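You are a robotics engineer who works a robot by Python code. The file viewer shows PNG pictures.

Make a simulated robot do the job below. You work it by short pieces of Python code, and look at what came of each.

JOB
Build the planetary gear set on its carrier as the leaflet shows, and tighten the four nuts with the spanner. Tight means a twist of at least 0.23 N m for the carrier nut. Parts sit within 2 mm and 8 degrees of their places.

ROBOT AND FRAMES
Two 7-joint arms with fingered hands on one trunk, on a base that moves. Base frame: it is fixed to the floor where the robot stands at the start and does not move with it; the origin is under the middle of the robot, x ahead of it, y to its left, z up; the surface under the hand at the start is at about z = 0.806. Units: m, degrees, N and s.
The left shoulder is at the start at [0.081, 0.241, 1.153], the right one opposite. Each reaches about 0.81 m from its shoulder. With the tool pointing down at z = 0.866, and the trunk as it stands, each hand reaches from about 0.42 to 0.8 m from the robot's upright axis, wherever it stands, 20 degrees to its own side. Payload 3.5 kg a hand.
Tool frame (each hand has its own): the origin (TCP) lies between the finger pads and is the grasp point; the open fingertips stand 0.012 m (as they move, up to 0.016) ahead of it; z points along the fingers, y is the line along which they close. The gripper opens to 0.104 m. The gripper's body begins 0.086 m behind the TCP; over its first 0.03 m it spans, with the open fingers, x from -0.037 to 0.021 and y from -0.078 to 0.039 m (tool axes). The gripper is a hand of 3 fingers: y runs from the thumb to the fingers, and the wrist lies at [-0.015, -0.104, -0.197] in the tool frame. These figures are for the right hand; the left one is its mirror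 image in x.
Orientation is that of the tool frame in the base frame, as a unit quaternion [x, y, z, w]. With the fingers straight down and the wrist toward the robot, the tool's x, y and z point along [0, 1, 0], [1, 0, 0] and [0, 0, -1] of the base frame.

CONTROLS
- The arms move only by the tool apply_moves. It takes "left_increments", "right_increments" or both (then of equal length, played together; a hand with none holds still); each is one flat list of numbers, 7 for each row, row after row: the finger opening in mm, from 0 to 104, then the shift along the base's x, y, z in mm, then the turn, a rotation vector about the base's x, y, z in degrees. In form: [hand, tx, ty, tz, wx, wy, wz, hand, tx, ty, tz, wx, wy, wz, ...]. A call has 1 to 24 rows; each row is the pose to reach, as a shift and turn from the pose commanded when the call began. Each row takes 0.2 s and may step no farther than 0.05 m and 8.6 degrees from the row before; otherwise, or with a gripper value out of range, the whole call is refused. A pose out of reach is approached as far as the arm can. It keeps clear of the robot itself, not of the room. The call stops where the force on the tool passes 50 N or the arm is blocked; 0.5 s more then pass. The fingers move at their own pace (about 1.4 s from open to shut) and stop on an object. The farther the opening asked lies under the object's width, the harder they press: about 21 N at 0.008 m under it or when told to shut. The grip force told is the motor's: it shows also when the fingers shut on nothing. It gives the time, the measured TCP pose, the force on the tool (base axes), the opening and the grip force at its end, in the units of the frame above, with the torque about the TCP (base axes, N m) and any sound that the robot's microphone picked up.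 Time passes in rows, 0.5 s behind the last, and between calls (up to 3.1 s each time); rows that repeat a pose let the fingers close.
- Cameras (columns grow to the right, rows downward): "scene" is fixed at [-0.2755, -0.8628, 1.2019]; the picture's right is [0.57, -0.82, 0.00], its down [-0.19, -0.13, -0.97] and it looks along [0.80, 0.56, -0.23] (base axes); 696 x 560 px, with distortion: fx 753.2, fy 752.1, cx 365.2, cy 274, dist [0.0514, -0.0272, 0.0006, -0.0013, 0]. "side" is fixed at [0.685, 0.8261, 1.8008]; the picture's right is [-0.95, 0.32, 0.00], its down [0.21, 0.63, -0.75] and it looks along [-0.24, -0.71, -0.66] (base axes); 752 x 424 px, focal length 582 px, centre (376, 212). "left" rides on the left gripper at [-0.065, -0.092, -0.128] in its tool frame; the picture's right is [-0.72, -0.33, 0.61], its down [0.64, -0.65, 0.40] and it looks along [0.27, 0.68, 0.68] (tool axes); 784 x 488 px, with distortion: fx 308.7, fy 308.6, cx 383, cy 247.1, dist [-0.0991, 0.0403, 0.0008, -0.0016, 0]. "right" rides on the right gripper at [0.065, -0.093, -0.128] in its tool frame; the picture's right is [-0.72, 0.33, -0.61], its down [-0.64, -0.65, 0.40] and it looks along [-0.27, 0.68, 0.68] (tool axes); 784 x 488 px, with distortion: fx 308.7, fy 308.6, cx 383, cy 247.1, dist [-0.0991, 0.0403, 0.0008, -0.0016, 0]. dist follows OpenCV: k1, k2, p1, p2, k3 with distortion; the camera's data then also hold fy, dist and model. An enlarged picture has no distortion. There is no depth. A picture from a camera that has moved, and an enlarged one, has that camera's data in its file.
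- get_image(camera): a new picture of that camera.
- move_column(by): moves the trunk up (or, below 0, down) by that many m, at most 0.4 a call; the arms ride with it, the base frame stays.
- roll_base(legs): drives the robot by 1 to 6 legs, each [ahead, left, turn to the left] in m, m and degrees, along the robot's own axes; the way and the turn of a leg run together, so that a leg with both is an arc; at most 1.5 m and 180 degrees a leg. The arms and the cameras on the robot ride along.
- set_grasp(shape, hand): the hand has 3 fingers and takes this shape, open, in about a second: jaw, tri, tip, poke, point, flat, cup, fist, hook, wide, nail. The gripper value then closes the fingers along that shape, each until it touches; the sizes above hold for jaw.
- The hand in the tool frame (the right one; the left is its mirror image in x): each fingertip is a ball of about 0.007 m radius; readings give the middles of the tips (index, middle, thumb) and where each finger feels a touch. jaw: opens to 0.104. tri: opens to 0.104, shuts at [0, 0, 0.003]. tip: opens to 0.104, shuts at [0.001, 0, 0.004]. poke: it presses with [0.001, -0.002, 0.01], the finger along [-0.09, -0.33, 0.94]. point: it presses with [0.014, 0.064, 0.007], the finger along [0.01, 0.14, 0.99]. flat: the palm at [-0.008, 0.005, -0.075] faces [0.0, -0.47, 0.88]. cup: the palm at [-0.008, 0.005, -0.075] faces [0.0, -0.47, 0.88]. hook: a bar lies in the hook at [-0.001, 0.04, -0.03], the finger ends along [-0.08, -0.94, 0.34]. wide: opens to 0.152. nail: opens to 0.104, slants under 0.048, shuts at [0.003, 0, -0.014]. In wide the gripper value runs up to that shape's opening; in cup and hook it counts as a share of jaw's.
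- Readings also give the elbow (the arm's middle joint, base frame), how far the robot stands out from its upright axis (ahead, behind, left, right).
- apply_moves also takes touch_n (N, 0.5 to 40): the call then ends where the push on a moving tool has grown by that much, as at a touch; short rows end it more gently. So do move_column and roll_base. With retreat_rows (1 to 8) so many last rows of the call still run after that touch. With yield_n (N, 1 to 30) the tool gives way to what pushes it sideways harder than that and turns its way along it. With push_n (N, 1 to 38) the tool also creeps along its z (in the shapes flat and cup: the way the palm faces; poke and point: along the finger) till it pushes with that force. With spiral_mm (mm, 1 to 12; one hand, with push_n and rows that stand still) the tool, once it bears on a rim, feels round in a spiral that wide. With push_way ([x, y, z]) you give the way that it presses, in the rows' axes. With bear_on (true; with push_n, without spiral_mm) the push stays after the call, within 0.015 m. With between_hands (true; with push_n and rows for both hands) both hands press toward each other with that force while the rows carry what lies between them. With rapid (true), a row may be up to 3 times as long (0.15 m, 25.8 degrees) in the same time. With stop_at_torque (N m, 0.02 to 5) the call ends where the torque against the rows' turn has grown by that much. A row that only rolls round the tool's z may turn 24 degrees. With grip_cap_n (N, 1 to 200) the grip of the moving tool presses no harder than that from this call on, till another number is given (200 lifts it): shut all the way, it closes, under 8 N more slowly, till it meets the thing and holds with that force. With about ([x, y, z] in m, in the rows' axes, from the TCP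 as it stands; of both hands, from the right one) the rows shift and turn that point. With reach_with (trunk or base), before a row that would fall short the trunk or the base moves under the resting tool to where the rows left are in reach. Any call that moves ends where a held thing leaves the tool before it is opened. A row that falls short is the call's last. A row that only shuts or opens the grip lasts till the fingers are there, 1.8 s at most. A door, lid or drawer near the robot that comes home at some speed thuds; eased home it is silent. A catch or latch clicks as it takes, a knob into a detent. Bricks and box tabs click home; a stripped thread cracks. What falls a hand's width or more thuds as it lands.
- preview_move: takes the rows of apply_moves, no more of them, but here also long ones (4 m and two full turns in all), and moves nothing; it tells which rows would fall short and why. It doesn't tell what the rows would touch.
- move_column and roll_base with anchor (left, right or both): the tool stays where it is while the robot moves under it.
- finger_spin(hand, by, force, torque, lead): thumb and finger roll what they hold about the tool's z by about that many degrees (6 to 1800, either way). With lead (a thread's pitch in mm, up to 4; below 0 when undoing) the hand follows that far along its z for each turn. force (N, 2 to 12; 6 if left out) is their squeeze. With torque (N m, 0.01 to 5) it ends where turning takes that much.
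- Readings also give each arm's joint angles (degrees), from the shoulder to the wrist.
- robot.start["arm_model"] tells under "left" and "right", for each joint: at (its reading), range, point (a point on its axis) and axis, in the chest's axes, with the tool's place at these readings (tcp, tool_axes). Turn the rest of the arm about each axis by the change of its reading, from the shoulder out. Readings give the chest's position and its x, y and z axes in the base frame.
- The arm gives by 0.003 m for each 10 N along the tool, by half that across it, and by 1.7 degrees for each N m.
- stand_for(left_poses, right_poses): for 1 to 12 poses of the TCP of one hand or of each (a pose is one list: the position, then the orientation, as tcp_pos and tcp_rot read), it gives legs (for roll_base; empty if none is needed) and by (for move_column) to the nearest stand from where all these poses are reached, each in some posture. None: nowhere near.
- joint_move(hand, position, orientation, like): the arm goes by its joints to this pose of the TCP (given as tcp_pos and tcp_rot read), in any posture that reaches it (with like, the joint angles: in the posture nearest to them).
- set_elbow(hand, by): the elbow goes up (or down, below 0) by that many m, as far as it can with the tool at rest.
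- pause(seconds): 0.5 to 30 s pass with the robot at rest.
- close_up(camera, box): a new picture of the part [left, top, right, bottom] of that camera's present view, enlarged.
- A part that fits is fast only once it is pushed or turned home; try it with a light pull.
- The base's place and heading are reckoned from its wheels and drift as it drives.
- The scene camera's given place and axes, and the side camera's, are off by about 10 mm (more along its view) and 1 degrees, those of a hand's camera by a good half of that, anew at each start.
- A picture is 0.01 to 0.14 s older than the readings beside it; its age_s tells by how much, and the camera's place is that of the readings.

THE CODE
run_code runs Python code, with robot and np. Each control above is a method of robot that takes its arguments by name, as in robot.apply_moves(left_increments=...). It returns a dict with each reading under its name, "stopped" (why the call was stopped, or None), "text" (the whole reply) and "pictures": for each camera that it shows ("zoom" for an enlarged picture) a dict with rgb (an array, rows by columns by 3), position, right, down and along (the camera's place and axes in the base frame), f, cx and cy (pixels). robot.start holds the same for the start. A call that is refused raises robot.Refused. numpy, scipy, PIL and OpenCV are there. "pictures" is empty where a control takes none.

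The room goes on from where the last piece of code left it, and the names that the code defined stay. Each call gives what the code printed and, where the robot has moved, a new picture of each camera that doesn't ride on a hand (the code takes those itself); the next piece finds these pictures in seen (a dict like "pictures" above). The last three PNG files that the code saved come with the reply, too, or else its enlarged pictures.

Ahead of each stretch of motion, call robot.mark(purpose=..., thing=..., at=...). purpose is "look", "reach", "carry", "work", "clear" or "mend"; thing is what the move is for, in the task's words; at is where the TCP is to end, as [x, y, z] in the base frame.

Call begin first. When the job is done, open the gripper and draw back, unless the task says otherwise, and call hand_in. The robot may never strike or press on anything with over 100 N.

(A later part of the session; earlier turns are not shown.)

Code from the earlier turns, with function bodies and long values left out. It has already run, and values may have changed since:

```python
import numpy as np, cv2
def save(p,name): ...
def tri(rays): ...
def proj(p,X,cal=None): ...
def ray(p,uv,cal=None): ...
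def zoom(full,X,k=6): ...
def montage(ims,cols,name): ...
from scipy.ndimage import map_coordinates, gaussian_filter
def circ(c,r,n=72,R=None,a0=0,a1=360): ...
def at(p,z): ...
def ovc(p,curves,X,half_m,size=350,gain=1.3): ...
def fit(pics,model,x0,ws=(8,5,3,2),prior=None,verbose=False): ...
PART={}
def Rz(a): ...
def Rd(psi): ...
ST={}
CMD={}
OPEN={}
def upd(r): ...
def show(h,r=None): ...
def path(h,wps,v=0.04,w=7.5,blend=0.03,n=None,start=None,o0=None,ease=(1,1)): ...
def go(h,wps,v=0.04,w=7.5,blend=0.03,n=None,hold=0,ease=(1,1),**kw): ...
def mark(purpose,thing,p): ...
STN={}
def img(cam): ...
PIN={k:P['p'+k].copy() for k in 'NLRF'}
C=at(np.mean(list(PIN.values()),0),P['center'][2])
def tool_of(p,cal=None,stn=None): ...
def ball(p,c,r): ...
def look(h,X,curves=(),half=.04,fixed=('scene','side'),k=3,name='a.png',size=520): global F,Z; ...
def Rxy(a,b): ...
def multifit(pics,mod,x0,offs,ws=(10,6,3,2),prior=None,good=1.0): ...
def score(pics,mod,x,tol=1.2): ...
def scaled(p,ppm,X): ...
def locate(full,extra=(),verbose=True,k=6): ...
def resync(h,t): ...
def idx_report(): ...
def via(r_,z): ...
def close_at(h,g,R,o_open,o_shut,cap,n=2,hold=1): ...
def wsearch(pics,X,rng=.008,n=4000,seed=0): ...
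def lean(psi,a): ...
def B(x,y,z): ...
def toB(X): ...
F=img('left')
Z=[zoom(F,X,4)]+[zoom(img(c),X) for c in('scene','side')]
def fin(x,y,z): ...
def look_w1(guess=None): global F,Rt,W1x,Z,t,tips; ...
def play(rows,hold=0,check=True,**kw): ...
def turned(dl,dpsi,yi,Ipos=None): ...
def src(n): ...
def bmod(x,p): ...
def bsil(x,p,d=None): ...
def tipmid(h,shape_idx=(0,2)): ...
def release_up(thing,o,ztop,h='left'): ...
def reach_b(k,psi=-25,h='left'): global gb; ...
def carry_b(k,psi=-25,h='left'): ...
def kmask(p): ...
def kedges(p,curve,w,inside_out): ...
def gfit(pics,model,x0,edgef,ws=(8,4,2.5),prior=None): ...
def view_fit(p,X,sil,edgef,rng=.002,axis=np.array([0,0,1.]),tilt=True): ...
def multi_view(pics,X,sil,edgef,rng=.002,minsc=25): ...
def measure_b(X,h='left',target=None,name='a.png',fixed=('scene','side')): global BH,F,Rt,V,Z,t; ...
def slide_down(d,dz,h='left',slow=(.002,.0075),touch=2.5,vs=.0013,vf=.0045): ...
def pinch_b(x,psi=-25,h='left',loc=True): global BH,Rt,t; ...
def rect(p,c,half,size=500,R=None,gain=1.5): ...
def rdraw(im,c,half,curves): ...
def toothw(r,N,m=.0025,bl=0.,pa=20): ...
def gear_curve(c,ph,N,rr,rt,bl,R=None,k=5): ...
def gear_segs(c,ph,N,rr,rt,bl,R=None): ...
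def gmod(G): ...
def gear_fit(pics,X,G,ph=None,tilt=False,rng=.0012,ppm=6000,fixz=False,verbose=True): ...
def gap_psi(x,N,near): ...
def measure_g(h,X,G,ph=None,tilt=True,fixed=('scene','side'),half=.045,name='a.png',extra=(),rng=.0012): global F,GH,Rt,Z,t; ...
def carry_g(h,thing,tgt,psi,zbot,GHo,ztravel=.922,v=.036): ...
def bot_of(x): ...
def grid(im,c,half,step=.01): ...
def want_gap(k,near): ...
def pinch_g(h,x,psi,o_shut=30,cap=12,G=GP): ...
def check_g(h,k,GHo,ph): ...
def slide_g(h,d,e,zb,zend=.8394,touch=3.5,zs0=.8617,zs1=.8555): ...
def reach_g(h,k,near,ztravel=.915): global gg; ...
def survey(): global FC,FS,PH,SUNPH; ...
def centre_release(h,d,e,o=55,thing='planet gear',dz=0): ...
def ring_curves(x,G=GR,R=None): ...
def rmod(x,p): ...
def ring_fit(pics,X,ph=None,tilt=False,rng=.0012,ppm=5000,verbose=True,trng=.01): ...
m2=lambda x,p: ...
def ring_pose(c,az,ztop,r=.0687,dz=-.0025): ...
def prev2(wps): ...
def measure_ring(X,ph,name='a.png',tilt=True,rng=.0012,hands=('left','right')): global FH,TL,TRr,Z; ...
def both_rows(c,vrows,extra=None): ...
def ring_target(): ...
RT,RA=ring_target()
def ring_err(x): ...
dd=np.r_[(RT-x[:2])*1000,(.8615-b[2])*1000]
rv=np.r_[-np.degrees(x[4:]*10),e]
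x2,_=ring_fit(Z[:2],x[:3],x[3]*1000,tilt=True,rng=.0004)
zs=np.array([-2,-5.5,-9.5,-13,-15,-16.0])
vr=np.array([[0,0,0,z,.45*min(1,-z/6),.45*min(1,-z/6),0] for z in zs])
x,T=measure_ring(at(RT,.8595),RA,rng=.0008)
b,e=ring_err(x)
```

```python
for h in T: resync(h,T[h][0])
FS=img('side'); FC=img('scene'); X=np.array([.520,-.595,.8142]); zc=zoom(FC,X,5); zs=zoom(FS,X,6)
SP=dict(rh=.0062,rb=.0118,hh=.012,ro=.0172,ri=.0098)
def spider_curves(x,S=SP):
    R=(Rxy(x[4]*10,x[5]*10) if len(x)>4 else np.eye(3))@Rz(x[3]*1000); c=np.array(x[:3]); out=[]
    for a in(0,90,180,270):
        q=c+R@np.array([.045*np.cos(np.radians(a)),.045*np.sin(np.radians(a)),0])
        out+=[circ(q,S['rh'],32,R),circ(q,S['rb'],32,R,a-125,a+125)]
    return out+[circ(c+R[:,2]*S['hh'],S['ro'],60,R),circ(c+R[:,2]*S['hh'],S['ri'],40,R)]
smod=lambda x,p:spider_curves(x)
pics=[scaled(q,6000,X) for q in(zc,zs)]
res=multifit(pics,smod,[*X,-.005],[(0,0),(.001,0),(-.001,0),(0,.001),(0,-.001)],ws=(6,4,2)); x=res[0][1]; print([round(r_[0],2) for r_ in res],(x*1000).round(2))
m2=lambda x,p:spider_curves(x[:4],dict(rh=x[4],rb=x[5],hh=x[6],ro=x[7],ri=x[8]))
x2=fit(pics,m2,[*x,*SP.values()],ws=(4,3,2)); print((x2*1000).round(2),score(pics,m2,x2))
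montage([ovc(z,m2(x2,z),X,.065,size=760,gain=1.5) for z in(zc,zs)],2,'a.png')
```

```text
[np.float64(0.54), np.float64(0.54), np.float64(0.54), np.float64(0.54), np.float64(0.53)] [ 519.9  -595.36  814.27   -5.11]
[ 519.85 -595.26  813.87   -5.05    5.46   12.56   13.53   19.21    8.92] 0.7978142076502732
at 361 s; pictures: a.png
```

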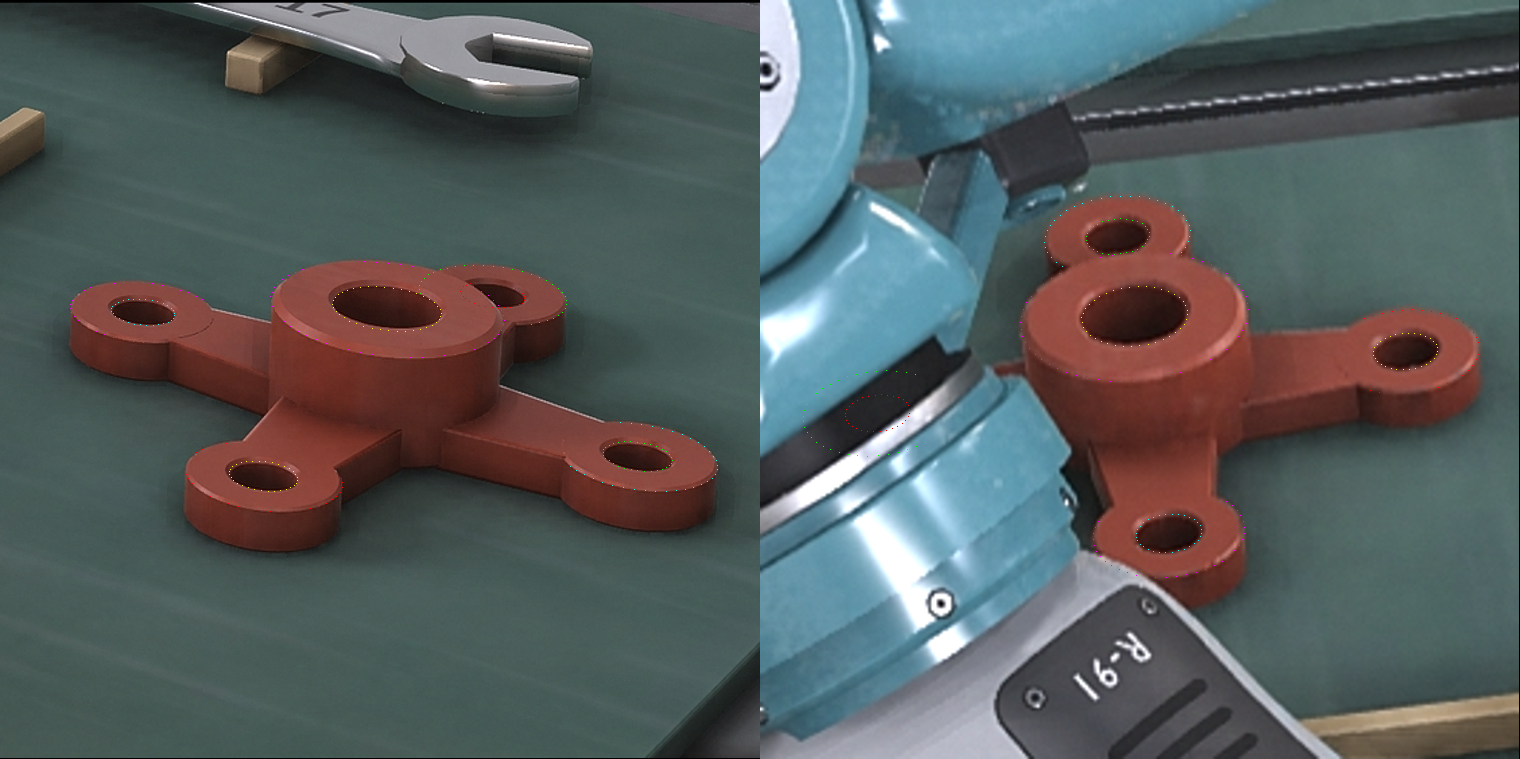

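```python
SP.update(rh=x2[4],rb=x2[5],hh=x2[6],ro=x2[7],ri=x2[8]); PART['spider']=x2[:4].copy()
mark('clear','ring gear',at(CMD['right'][0],.915))
row=[-.9,.4,-.5,0,0,0]
r=play({h:np.array([[0,*row],[25,*row]]) for h in('left','right')})
psiR=39.95; gR=at(PART['spider'],.8218)-Rd(psiR)@np.array([.0005,-.0012,.0035]); pR=CMD['right'][0]; pL=CMD['left'][0]; WL=np.array([.50,.06,.89])
mark('reach','spider',gR)
rr=path('right',[(at(pR,.92),None,None),(at(pR,.92)*.4+at(gR,.92)*.6,70,40),(at(gR,.88),psiR,52),(gR,psiR,52)],v=.04,blend=.025)
rl=path('left',[(at(pL,.92),None,None),(at(WL,.92)*.7+at(pL,.92)*.3,-55,None),(WL,-55,None)],v=.04,blend=.025)
print(len(rr),len(rl))
r=play({'left':rl,'right':rr},grip_cap_n=200)
print(ST['right_elbow'],ST['right_joint angles'])
t,Rt,tips=look('right',PART['spider'][:3]+[0,0,.008],smod(PART['spider'],None),half=.06,size=600)
FL=img('left'); tl,Rl=locate(FL); save(FL,'b.png')
```

```text
t=362.8 left tcp [ 0.4561 -0.1569  0.8562] psi -49.7 err [ 0.4  0.3 -0.1] [-0.3  0.1  0.1] F [0.8, 0.6, 0.4] T [0.01, 0.02, 0.0] open 0.0241 grip 0.0 | stopped: None
t=362.8 right tcp [ 0.5454 -0.2645  0.856 ] psi 130.2 err [ 0.8 -0.6  0.1] [0.2 0.3 0. ] F [1.1, -0.5, 0.0] T [0.0, 0.0, 0.01] open 0.0232 grip 0.1 | stopped: None
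19 11
t=367.0 left tcp [0.4992 0.0594 0.8903] psi -54.7 err [-0.8 -0.6  0.3] [-0.1  0.2  0.3] F [0.0, 0.7, 0.3] T [0.02, -0.01, -0.02] open 0.0241 grip 0.1 | stopped: None
t=367.0 right tcp [ 0.5215 -0.5944  0.8275] psi 40.3 err [0.4 0.5 2.2] [ 0.1 -0.6  0.4] F [0.4, 0.3, -0.3] T [-0.03, 0.0, 0.02] open 0.0497 grip 0.0 | stopped: None
[0.1744, -0.7056, 1.0585] [45.4, 69.3, -43.0, 87.5, 94.9, -51.8, -37.0]
loc [] maxres 0.0 stn [0. 0. 0.] [0. 0. 0.] tool [ 0.5216 -0.5954  0.8273] minus cmd [ 0.6 -0.5  2. ] [ 0.16 -0.55  0.46]
loc ['dL_nr', 'dL_fr', 'L', 'F'] maxres 1.2 stn [-0.7 -0.9 -1.3] [0.06 0.08 0.07] tool [0.4985 0.0605 0.8904] minus cmd [-1.5  0.5  0.4] [0.17 0.21 0.32]
at 367 s; pictures: scene, side, a.png, b.png
```

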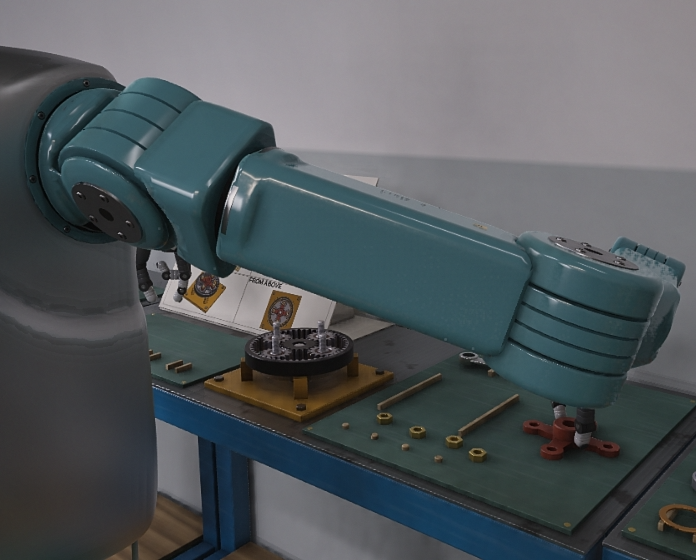

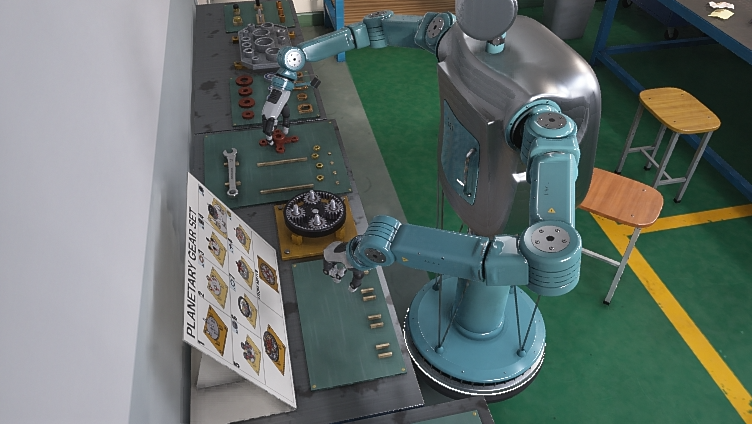

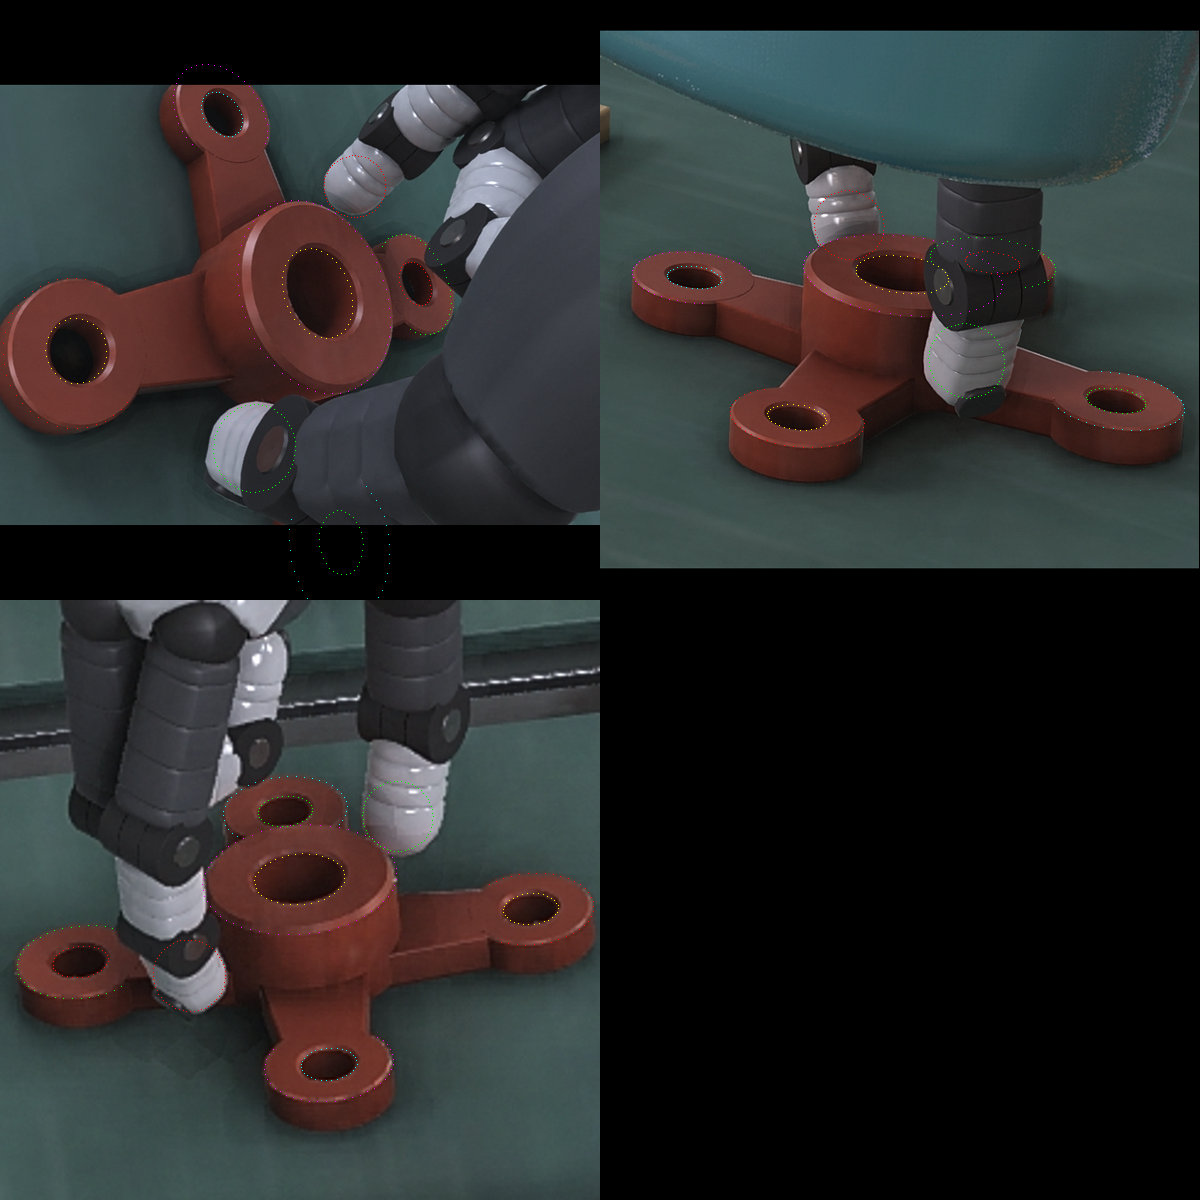

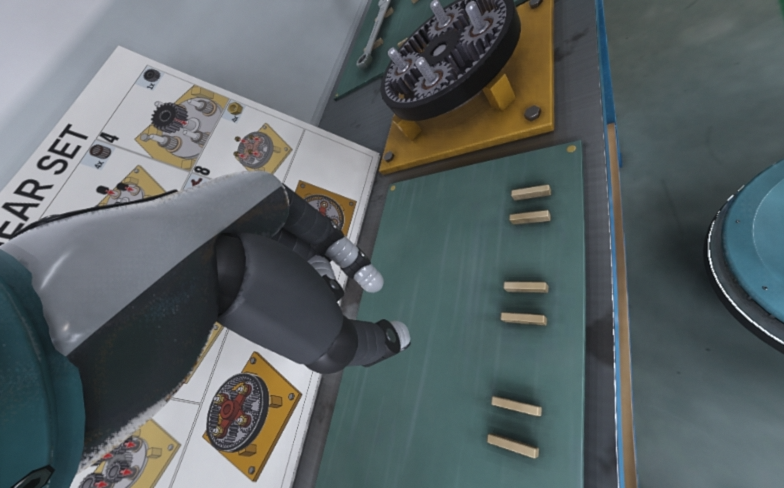

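```python
zh=Z[0]; resync('left',tl)
survey(); X=at(C,.8592); x,ss=ring_fit([zoom(FC,X,4),zoom(FS,X,6)],X,RA,tilt=True,rng=.0006); print('ring off',((x[:3]-X)*1000).round(2))
X0=PART['spider']; q=scaled(zh,6000,X0[:3])
res=multifit([q],lambda x,p:smod([x[0],x[1],X0[2],x[2]],p),[*X0[:2],X0[3]],[(0,0),(.001,0),(-.001,0),(0,.001),(0,-.001)],ws=(6,4,2)); xh=res[0][1]
print(res[0][0],((xh[:2]-X0[:2])*1000).round(2),xh[2]*1000)
resync('right',t-np.r_[xh[:2]-X0[:2],0]); print('corr',((gR-CMD['right'][0])*1000).round(1))
d=(gR-CMD['right'][0])*1000
r=play({'right':np.array([[52,*d,0,0,0],[24,*d,0,0,0]])},hold=3,grip_cap_n=15); print(ST['right_fingertips'],r.get('right_touch'))
```

```text
gear [ 0.4987 -0.2116  0.8593] phase 12.74  [0.91, 0.65]
sun off [-0.14 -0.03  0.11]
 gear [ 0.5439 -0.2161  0.8592] phase 6.95  [0.9, 0.91]
F off [ 0.29 -0.63 -0.05] gap minus ideal 0.37
 gear [ 0.4536 -0.2082  0.8591] phase 6.33  [0.92, 0.94]
N off [-0.38 -0.67 -0.06] gap minus ideal -0.05
 gear [ 0.5028 -0.1664  0.8592] phase 6.10  [0.89, 0.91]
L off [-0.    0.37 -0.04] gap minus ideal -0.22
 gear [ 0.4952 -0.257   0.8591] phase 6.94  [0.94, 0.93]
R off [ 0.3  -0.63 -0.08] gap minus ideal 0.48
 ring [ 0.4987 -0.2117  0.8593] phase 2.00 ('tilt', array([-0.01,  0.01])) [0.88, 0.94]
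ring off [-0.09 -0.18  0.12]
0.6612021857923497 [ 0.78 -0.19] -4.942449183998478
corr [ 0.2  0.4 -2. ]
t=368.7 right tcp [ 0.5204 -0.596   0.8244] psi 40.3 err [-0.7 -1.1 -0.9] [ 0.1 -0.6  0.4] F [-0.5, -1.1, 0.2] T [0.01, -0.04, 0.0] open 0.0339 grip 15.1 | stopped: None
[[0.0004, 0.023, 0.0029], [-0.0079, -0.0033, -0.0561], [-0.0002, -0.0241, 0.0024]] [[-0.0005, 0.0198, 0.0031], None, [0.0011, -0.0197, 0.0032]]
at 369 s; pictures: scene, side, b.png
```

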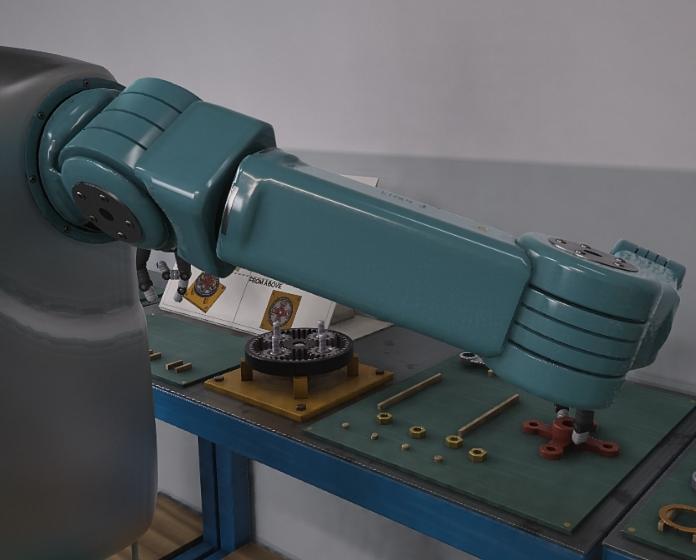

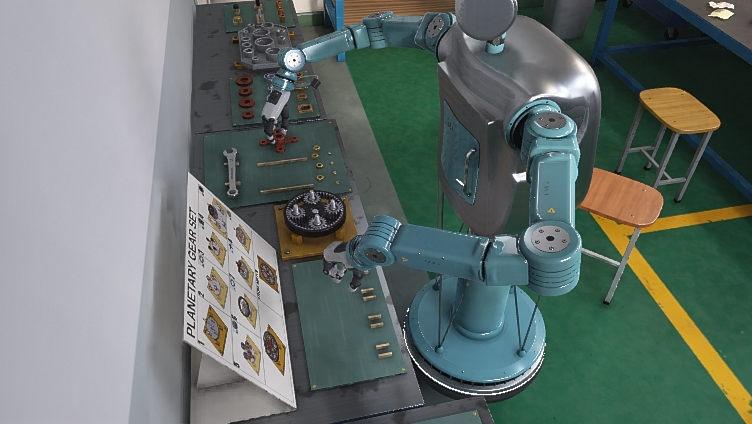

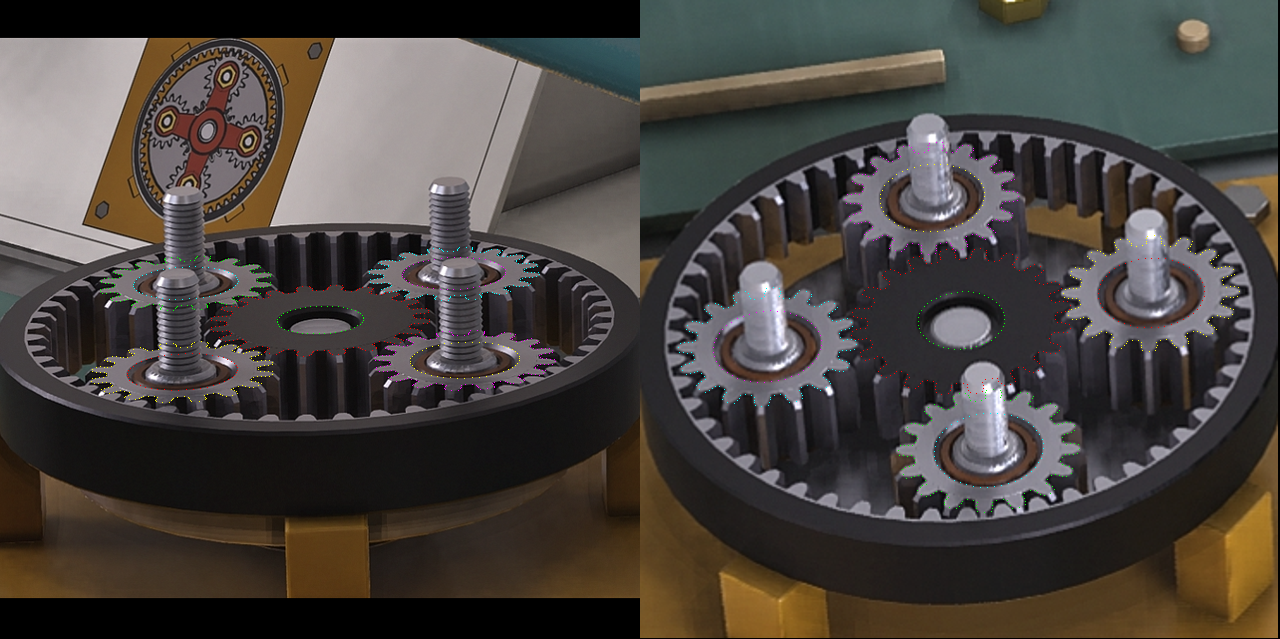

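```python
def spider_fit(Zs,X,ph,rng=.0012,verbose=True):
    pics=[scaled(q,5000,X) for q in Zs]
    offs=[(0,0,0)]+[(rng*np.cos(a),rng*np.sin(a),0) for a in np.arange(4)*np.pi/2]+[(0,0,rng),(0,0,-rng)]
    res=multifit(pics,smod,[*X,ph/1000,0,0],offs,ws=(7,4,2.5,2),prior=lambda x:[x[4]*10/.02,x[5]*10/.02]); s,x=res[0]
    if verbose: print(' spider',x[:3].round(4),'angle %.2f'%(x[3]*1000),'tilt',np.degrees(x[4:]*10).round(2),[round(float(score([p],smod,x)),2) for p in pics])
    return x
def measure_s(Xt,ph,left=False):
    global F,Z,t,Rt,SH
    F=img('right'); t,Rt=locate(F); X=t+Rt@Xt if np.linalg.norm(Xt)<.1 else np.array(Xt)
    Z=[zoom(F,X,2.5),zoom(img('scene'),X,5),zoom(img('side'),X,6)]
    x=spider_fit(Z,X,ph); SH=Rt.T@(x[:3]-t); print(' in tool',(SH*1000).round(1)); resync('right',t)
    montage([ovc(q,smod(x,q)+[circ(p,.004) for p in PIN.values()],X,.065,size=700,gain=1.4) for q in Z],2,'a.png'); return x
x=measure_s(PART['spider'][:3],-5.05); xf=spider_fit(Z[1:],x[:3],-5.05); resync('right',t+xf[:3]-x[:3])
psi=39.95+(-5.06-xf[3]*1000); g=at(C,.8817+.0045+.0077)-Rd(psi)@SH; p0=CMD['right'][0]
mark('carry','spider',at(g,g[2]-.0259))
d=at(g,0)-at(p0,0); d/=np.linalg.norm(d)
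rows=path('right',[(at(p0,.865),None,None),(at(p0,.925)+d*.06,None,None),(at(g,.925),psi,None),(g,psi,None)],v=.03,blend=.03,start=(p0+[0,0,.004],CMD['right'][1])); rows[:,3]+=4
rows=np.vstack([[OPEN['right'],0,0,1.5,0,0,0],[OPEN['right'],0,0,4,0,0,0],rows]); print(len(rows))
r=play({'right':rows}); print(ST['right_fingertips'],r.get('right_touch'))
if not r['stopped']: x=measure_s(SH.copy(),-5.06)
```

```text
loc ['dR_fr'] maxres 0.1 stn [-0.3  0.1 -0.8] [0.01 0.05 0.  ] tool [ 0.5216 -0.5959  0.8242] minus cmd [ 0.6 -1.  -1.1] [ 0.19 -0.45  0.39]
 spider [ 0.52   -0.5949  0.8138] angle -5.18 tilt [ 0.01 -0.02] [0.86, 0.61, 0.93]
 in tool [ 1.8 -0.7 10.4]
 spider [ 0.52   -0.595   0.8138] angle -5.20 tilt [ 0.01 -0.07] [0.64, 0.93]
21
t=370.1 right tcp [ 0.5213 -0.5954  0.8399] psi 40.3 err [  20.8 -382.9  -64.4] [ 0.1 -0.6  0.2] F [0.1, 0.2, -0.4] T [-0.02, -0.02, 0.0] open 0.0187 grip 11.6 | stopped: stopped in row 5 (right hand): the held thing left the tool; the commanded pose is now the measured one
    ['stopped in row 5 (right hand): the held thing left the tool; the commanded pose is now the measured one']
[[0.0009, 0.0095, 0.0021], [-0.0088, -0.0045, -0.0511], [0.0004, -0.0098, -0.0001]] None
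at 370 s; pictures: scene, side, a.png
```

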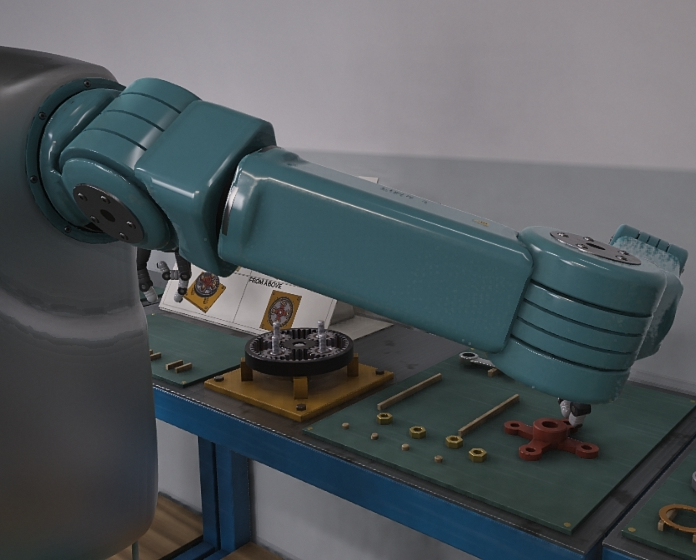

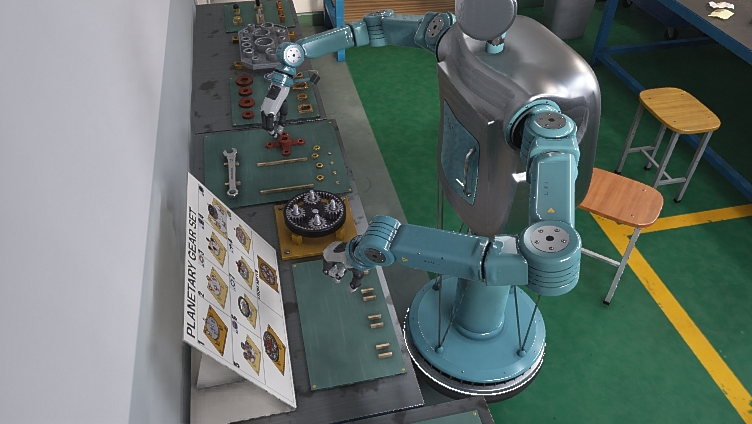

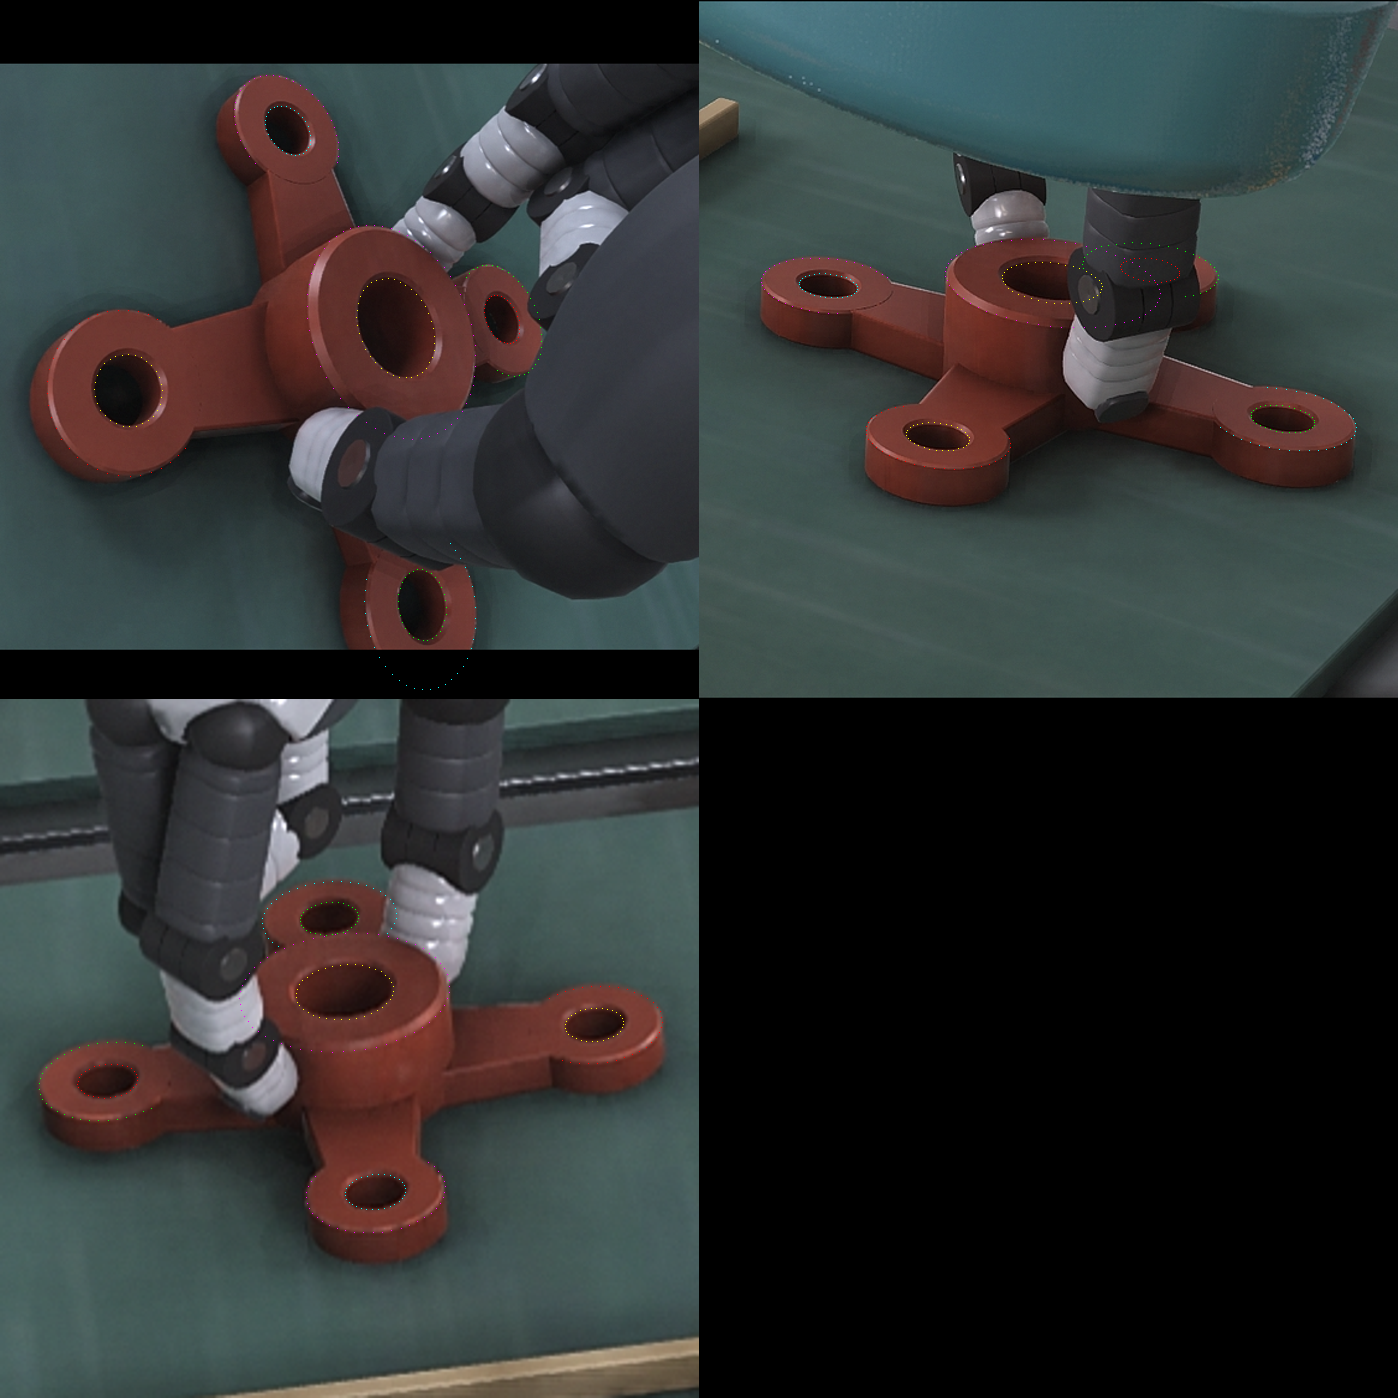

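```python
FS=img('side'); FC=img('scene')
X=tri([ray(FC,(550,424)),ray(FS,(285,140))])[0]; print(X); X=at(X,.8139)
Zs=[zoom(FC,X,5),zoom(FS,X,6)]; pics=[scaled(q,3000,X) for q in Zs]
ms=[gaussian_filter(((q['rgb'][...,0].astype(float)>q['rgb'][...,1]*1.5+5)).astype(np.float32),1) for q in pics]
def ssc(x):
    cs=spider_curves([x[0],x[1],.8139,x[2]],dict(SP,rh=.009,ro=.015)); pin_=np.vstack([cs[i] for i in(0,2,4,6,8)]); out=np.vstack(spider_curves([x[0],x[1],.8139,x[2]],dict(SP,rb=.0155))[1:8:2])
    return sum(map_coordinates(m,proj(q,pin_)[:,::-1].T,order=1).mean()-.6*map_coordinates(m,proj(q,out)[:,::-1].T,order=1).mean() for m,q in zip(ms,pics))
rs=np.random.RandomState(0); mu=np.r_[X[:2],-.005]; sd=np.array([.006,.006,.01])
for it in range(7):
    S=mu+sd*rs.randn(120,3); v=np.array([ssc(s) for s in S]); bb=S[np.argsort(-v)[:10]]; mu=bb.mean(0); sd=bb.std(0)*1.1+1e-4
x=spider_fit(Zs,np.r_[mu[:2],.8139],mu[2]*1000); PART['spider']=x[:4].copy()
montage([ovc(q,smod(x,q),X,.075,size=700,gain=1.4) for q in Zs],2,'a.png')
F=img('right'); t,Rt=locate(F); resync('right',t)
```

```text
[ 0.5056 -0.575   0.8261]
 spider [ 0.5049 -0.577   0.8138] angle -6.05 tilt [ 0.06 -0.11] [0.71, 0.95]
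loc ['dR_fr'] maxres 0.1 stn [-0.7 -0.2 -1.4] [ 0.01  0.08 -0.02] tool [ 0.5229 -0.5963  0.8394] minus cmd [ 1.6 -0.9 -0.5] [0.   0.27 0.  ]
at 370 s; pictures: a.png
```

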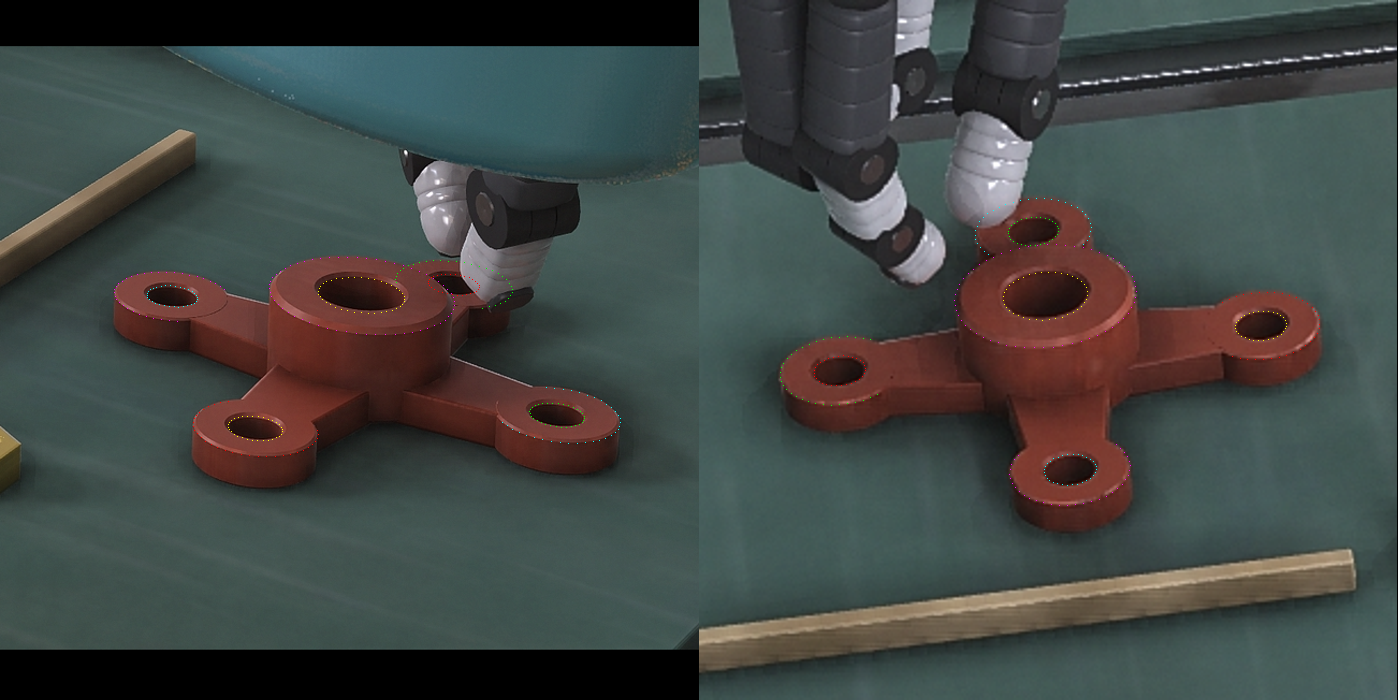

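```python
psiR=PART['spider'][3]*1000+45; gR=at(PART['spider'],.8222)-Rd(psiR)@np.array([-.002,-.001,.0035])
mark('mend','spider',gR); p0=CMD['right'][0]
r=go('right',[(at(p0,.85),None,None),(at(gR,.853),psiR,None)],v=.02,blend=.01,grip_cap_n=200)
r=upd(robot.set_grasp(shape='tri',hand='right')); OPEN['right']=104; show('right'); print(ST['right_fingertips'])
def loc_by_spider():
    global F,Z,t,Rt
    X0=PART['spider']; F=img('right'); t,Rt=locate(F); z=zoom(F,X0[:3],2.5); q=scaled(z,5000,X0[:3])
    res=multifit([q],lambda x,p:smod([x[0],x[1],x[2],X0[3]],p),X0[:3],[(0,0),(.001,0),(-.001,0),(0,.001),(0,-.001)],ws=(6,4,2),prior=lambda x:[(x[2]-X0[2])/.00005]); xh=res[0][1]
    print(round(res[0][0],2),'seen off',((xh-X0[:3])*1000).round(2)); STN[F['st']][:3]-=xh-X0[:3]; t,Rt=tool_of(F); resync('right',t)
    tips=t+F['tips']@Rt.T; Z=[z]+[zoom(img(c),X0[:3],5) for c in('scene','side')]
    print('hub in tool',(Rt.T@(X0[:3]-t)*1000).round(1))
    montage([ovc(q,smod(X0,q)+[ball(q,t_,.007) for t_ in tips],X0[:3]+[0,0,.012],.065,size=620,gain=1.4) for q in Z],2,'a.png')
loc_by_spider()
```

```text
t=371.1 right tcp [ 0.5019 -0.5733  0.8529] psi 38.9 err [-2.6  1.5 -0.1] [-0.  -0.1 -0. ] F [0.0, -1.1, 0.5] T [-0.02, -0.02, -0.01] open 0.0248 grip 0.1 | stopped: None
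t=372.0 right tcp [ 0.5018 -0.5733  0.853 ] psi 38.9 err [-2.7  1.5  0. ] [-0.  -0.1 -0. ] F [-0.7, -0.1, 0.1] T [0.0, 0.03, 0.02] open 0.0944 grip 0.1 | stopped: None
[[0.0076, 0.0576, 0.0026], [-0.0076, 0.0513, 0.0036], [-0.0001, -0.0578, 0.0024]]
loc ['dR_fr'] maxres 0.0 stn [-0.3 -0.2 -0.5] [ 0.    0.03 -0.01] tool [ 0.5036 -0.5743  0.8533] minus cmd [-0.8  0.5  0.3] [ 0.    0.15 -0.09]
0.83 seen off [ 0.48  0.31 -0.1 ]
hub in tool [-3.1 -0.  39.6]
at 376 s; pictures: scene, side, a.png
```

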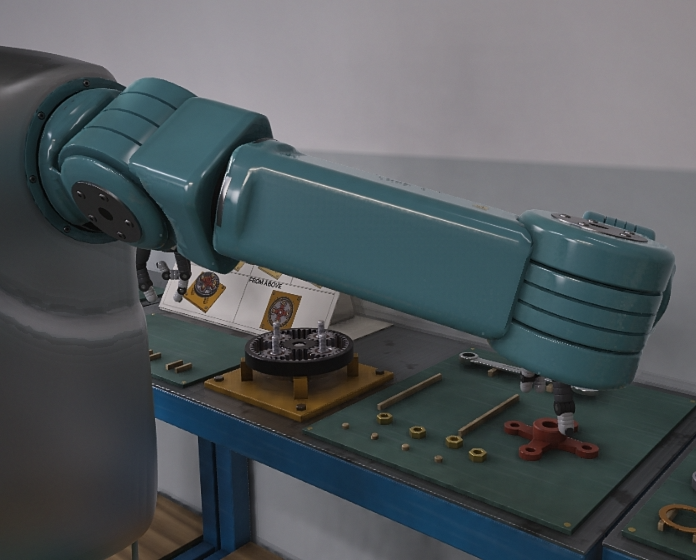

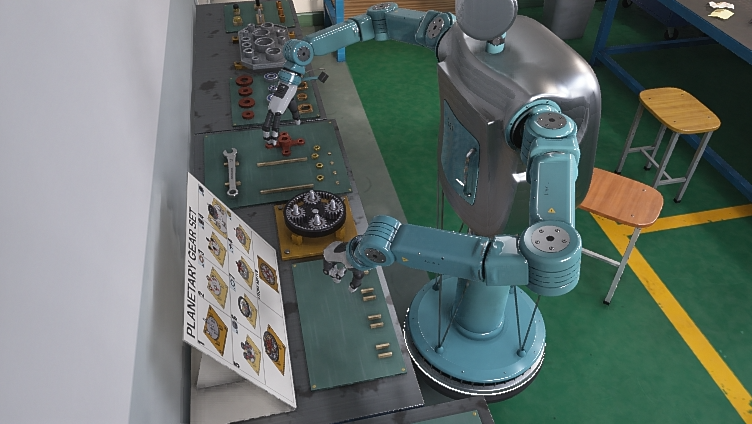

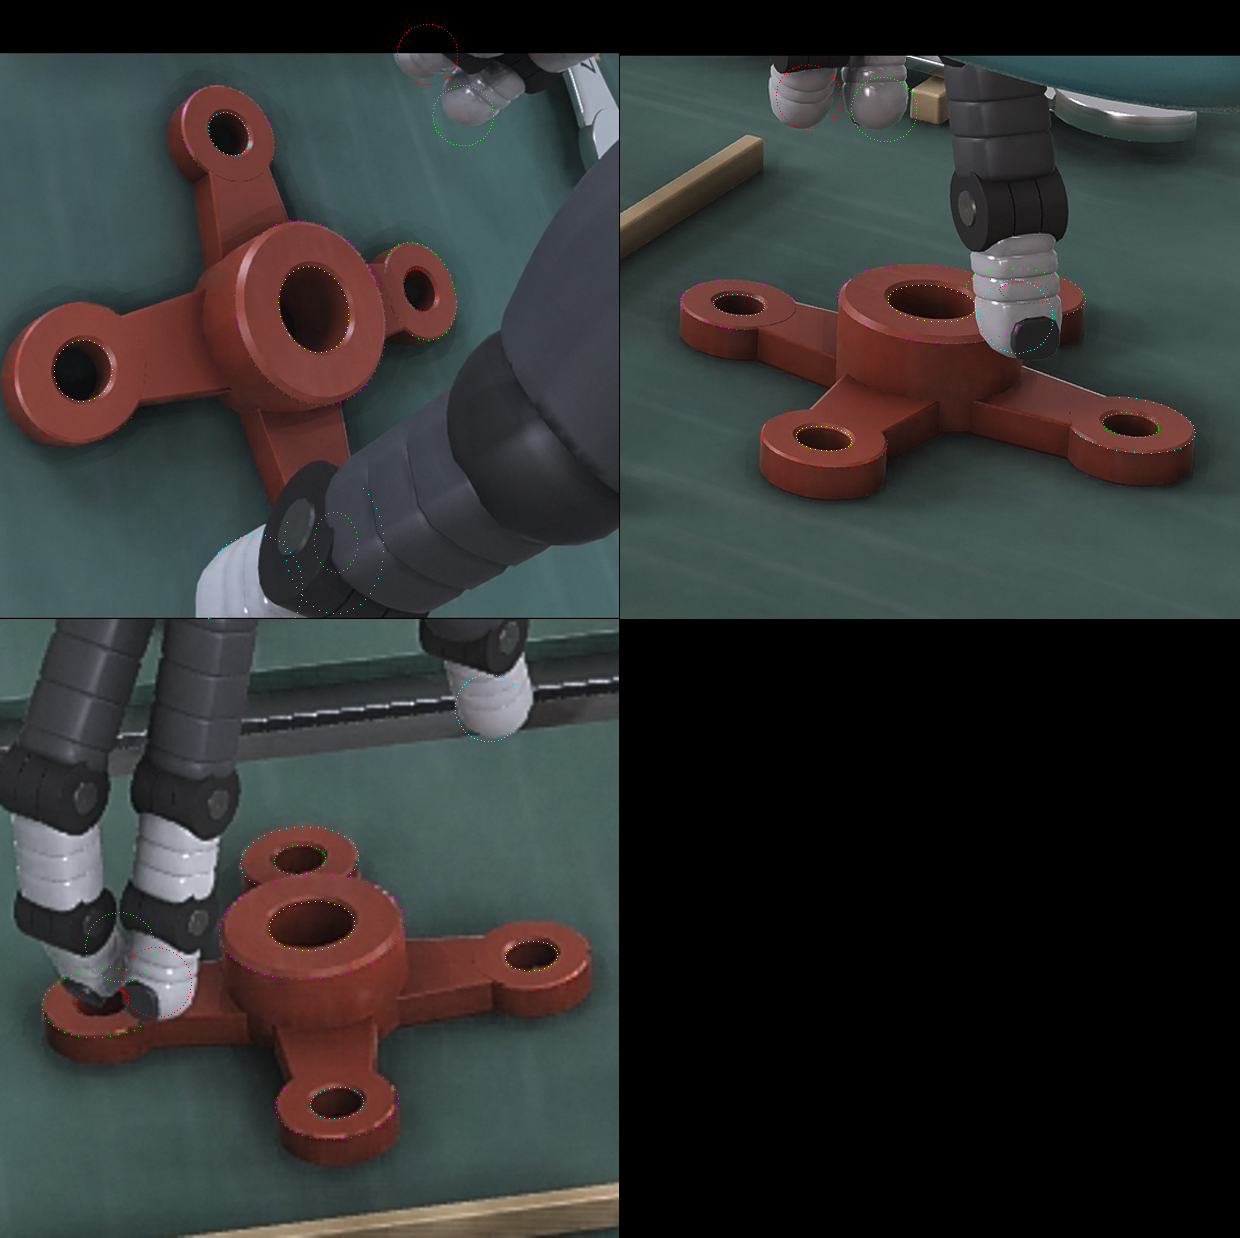

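```python
gR=at(PART['spider'],.8222)-Rd(psiR)@np.array([.0007,-.0005,.0033])
rows=path('right',[(at(gR,.846),psiR,54),(gR,psiR,54)],n=6,blend=.004); rows[:,0]=np.maximum(54,104-16*np.arange(1,7))
r=play({'right':rows}); print(ST['right_fingertips'],r.get('right_touch'))
loc_by_spider()
```

```text
t=380.4 right tcp [ 0.5059 -0.5762  0.8266] psi 38.9 err [0.1 1.  1.1] [ 0.  0. -0.] F [0.0, -0.4, -0.1] T [-0.01, 0.04, 0.02] open 0.0533 grip 0.0 | stopped: None
[[0.0084, 0.0341, 0.004], [-0.0073, 0.0341, 0.0049], [0.0, -0.0346, 0.0029]] None
loc ['dR_fr'] maxres 0.1 stn [-0.5 -0.7 -0.6] [-0.    0.04 -0.04] tool [ 0.5068 -0.5766  0.8255] minus cmd [1.  0.6 0. ] [ 0.04  0.19 -0.04]
0.87 seen off [ 1.04 -0.08 -0.32]
hub in tool [ 0.1 -0.9 12.1]
at 380 s; pictures: scene, side, a.png
```

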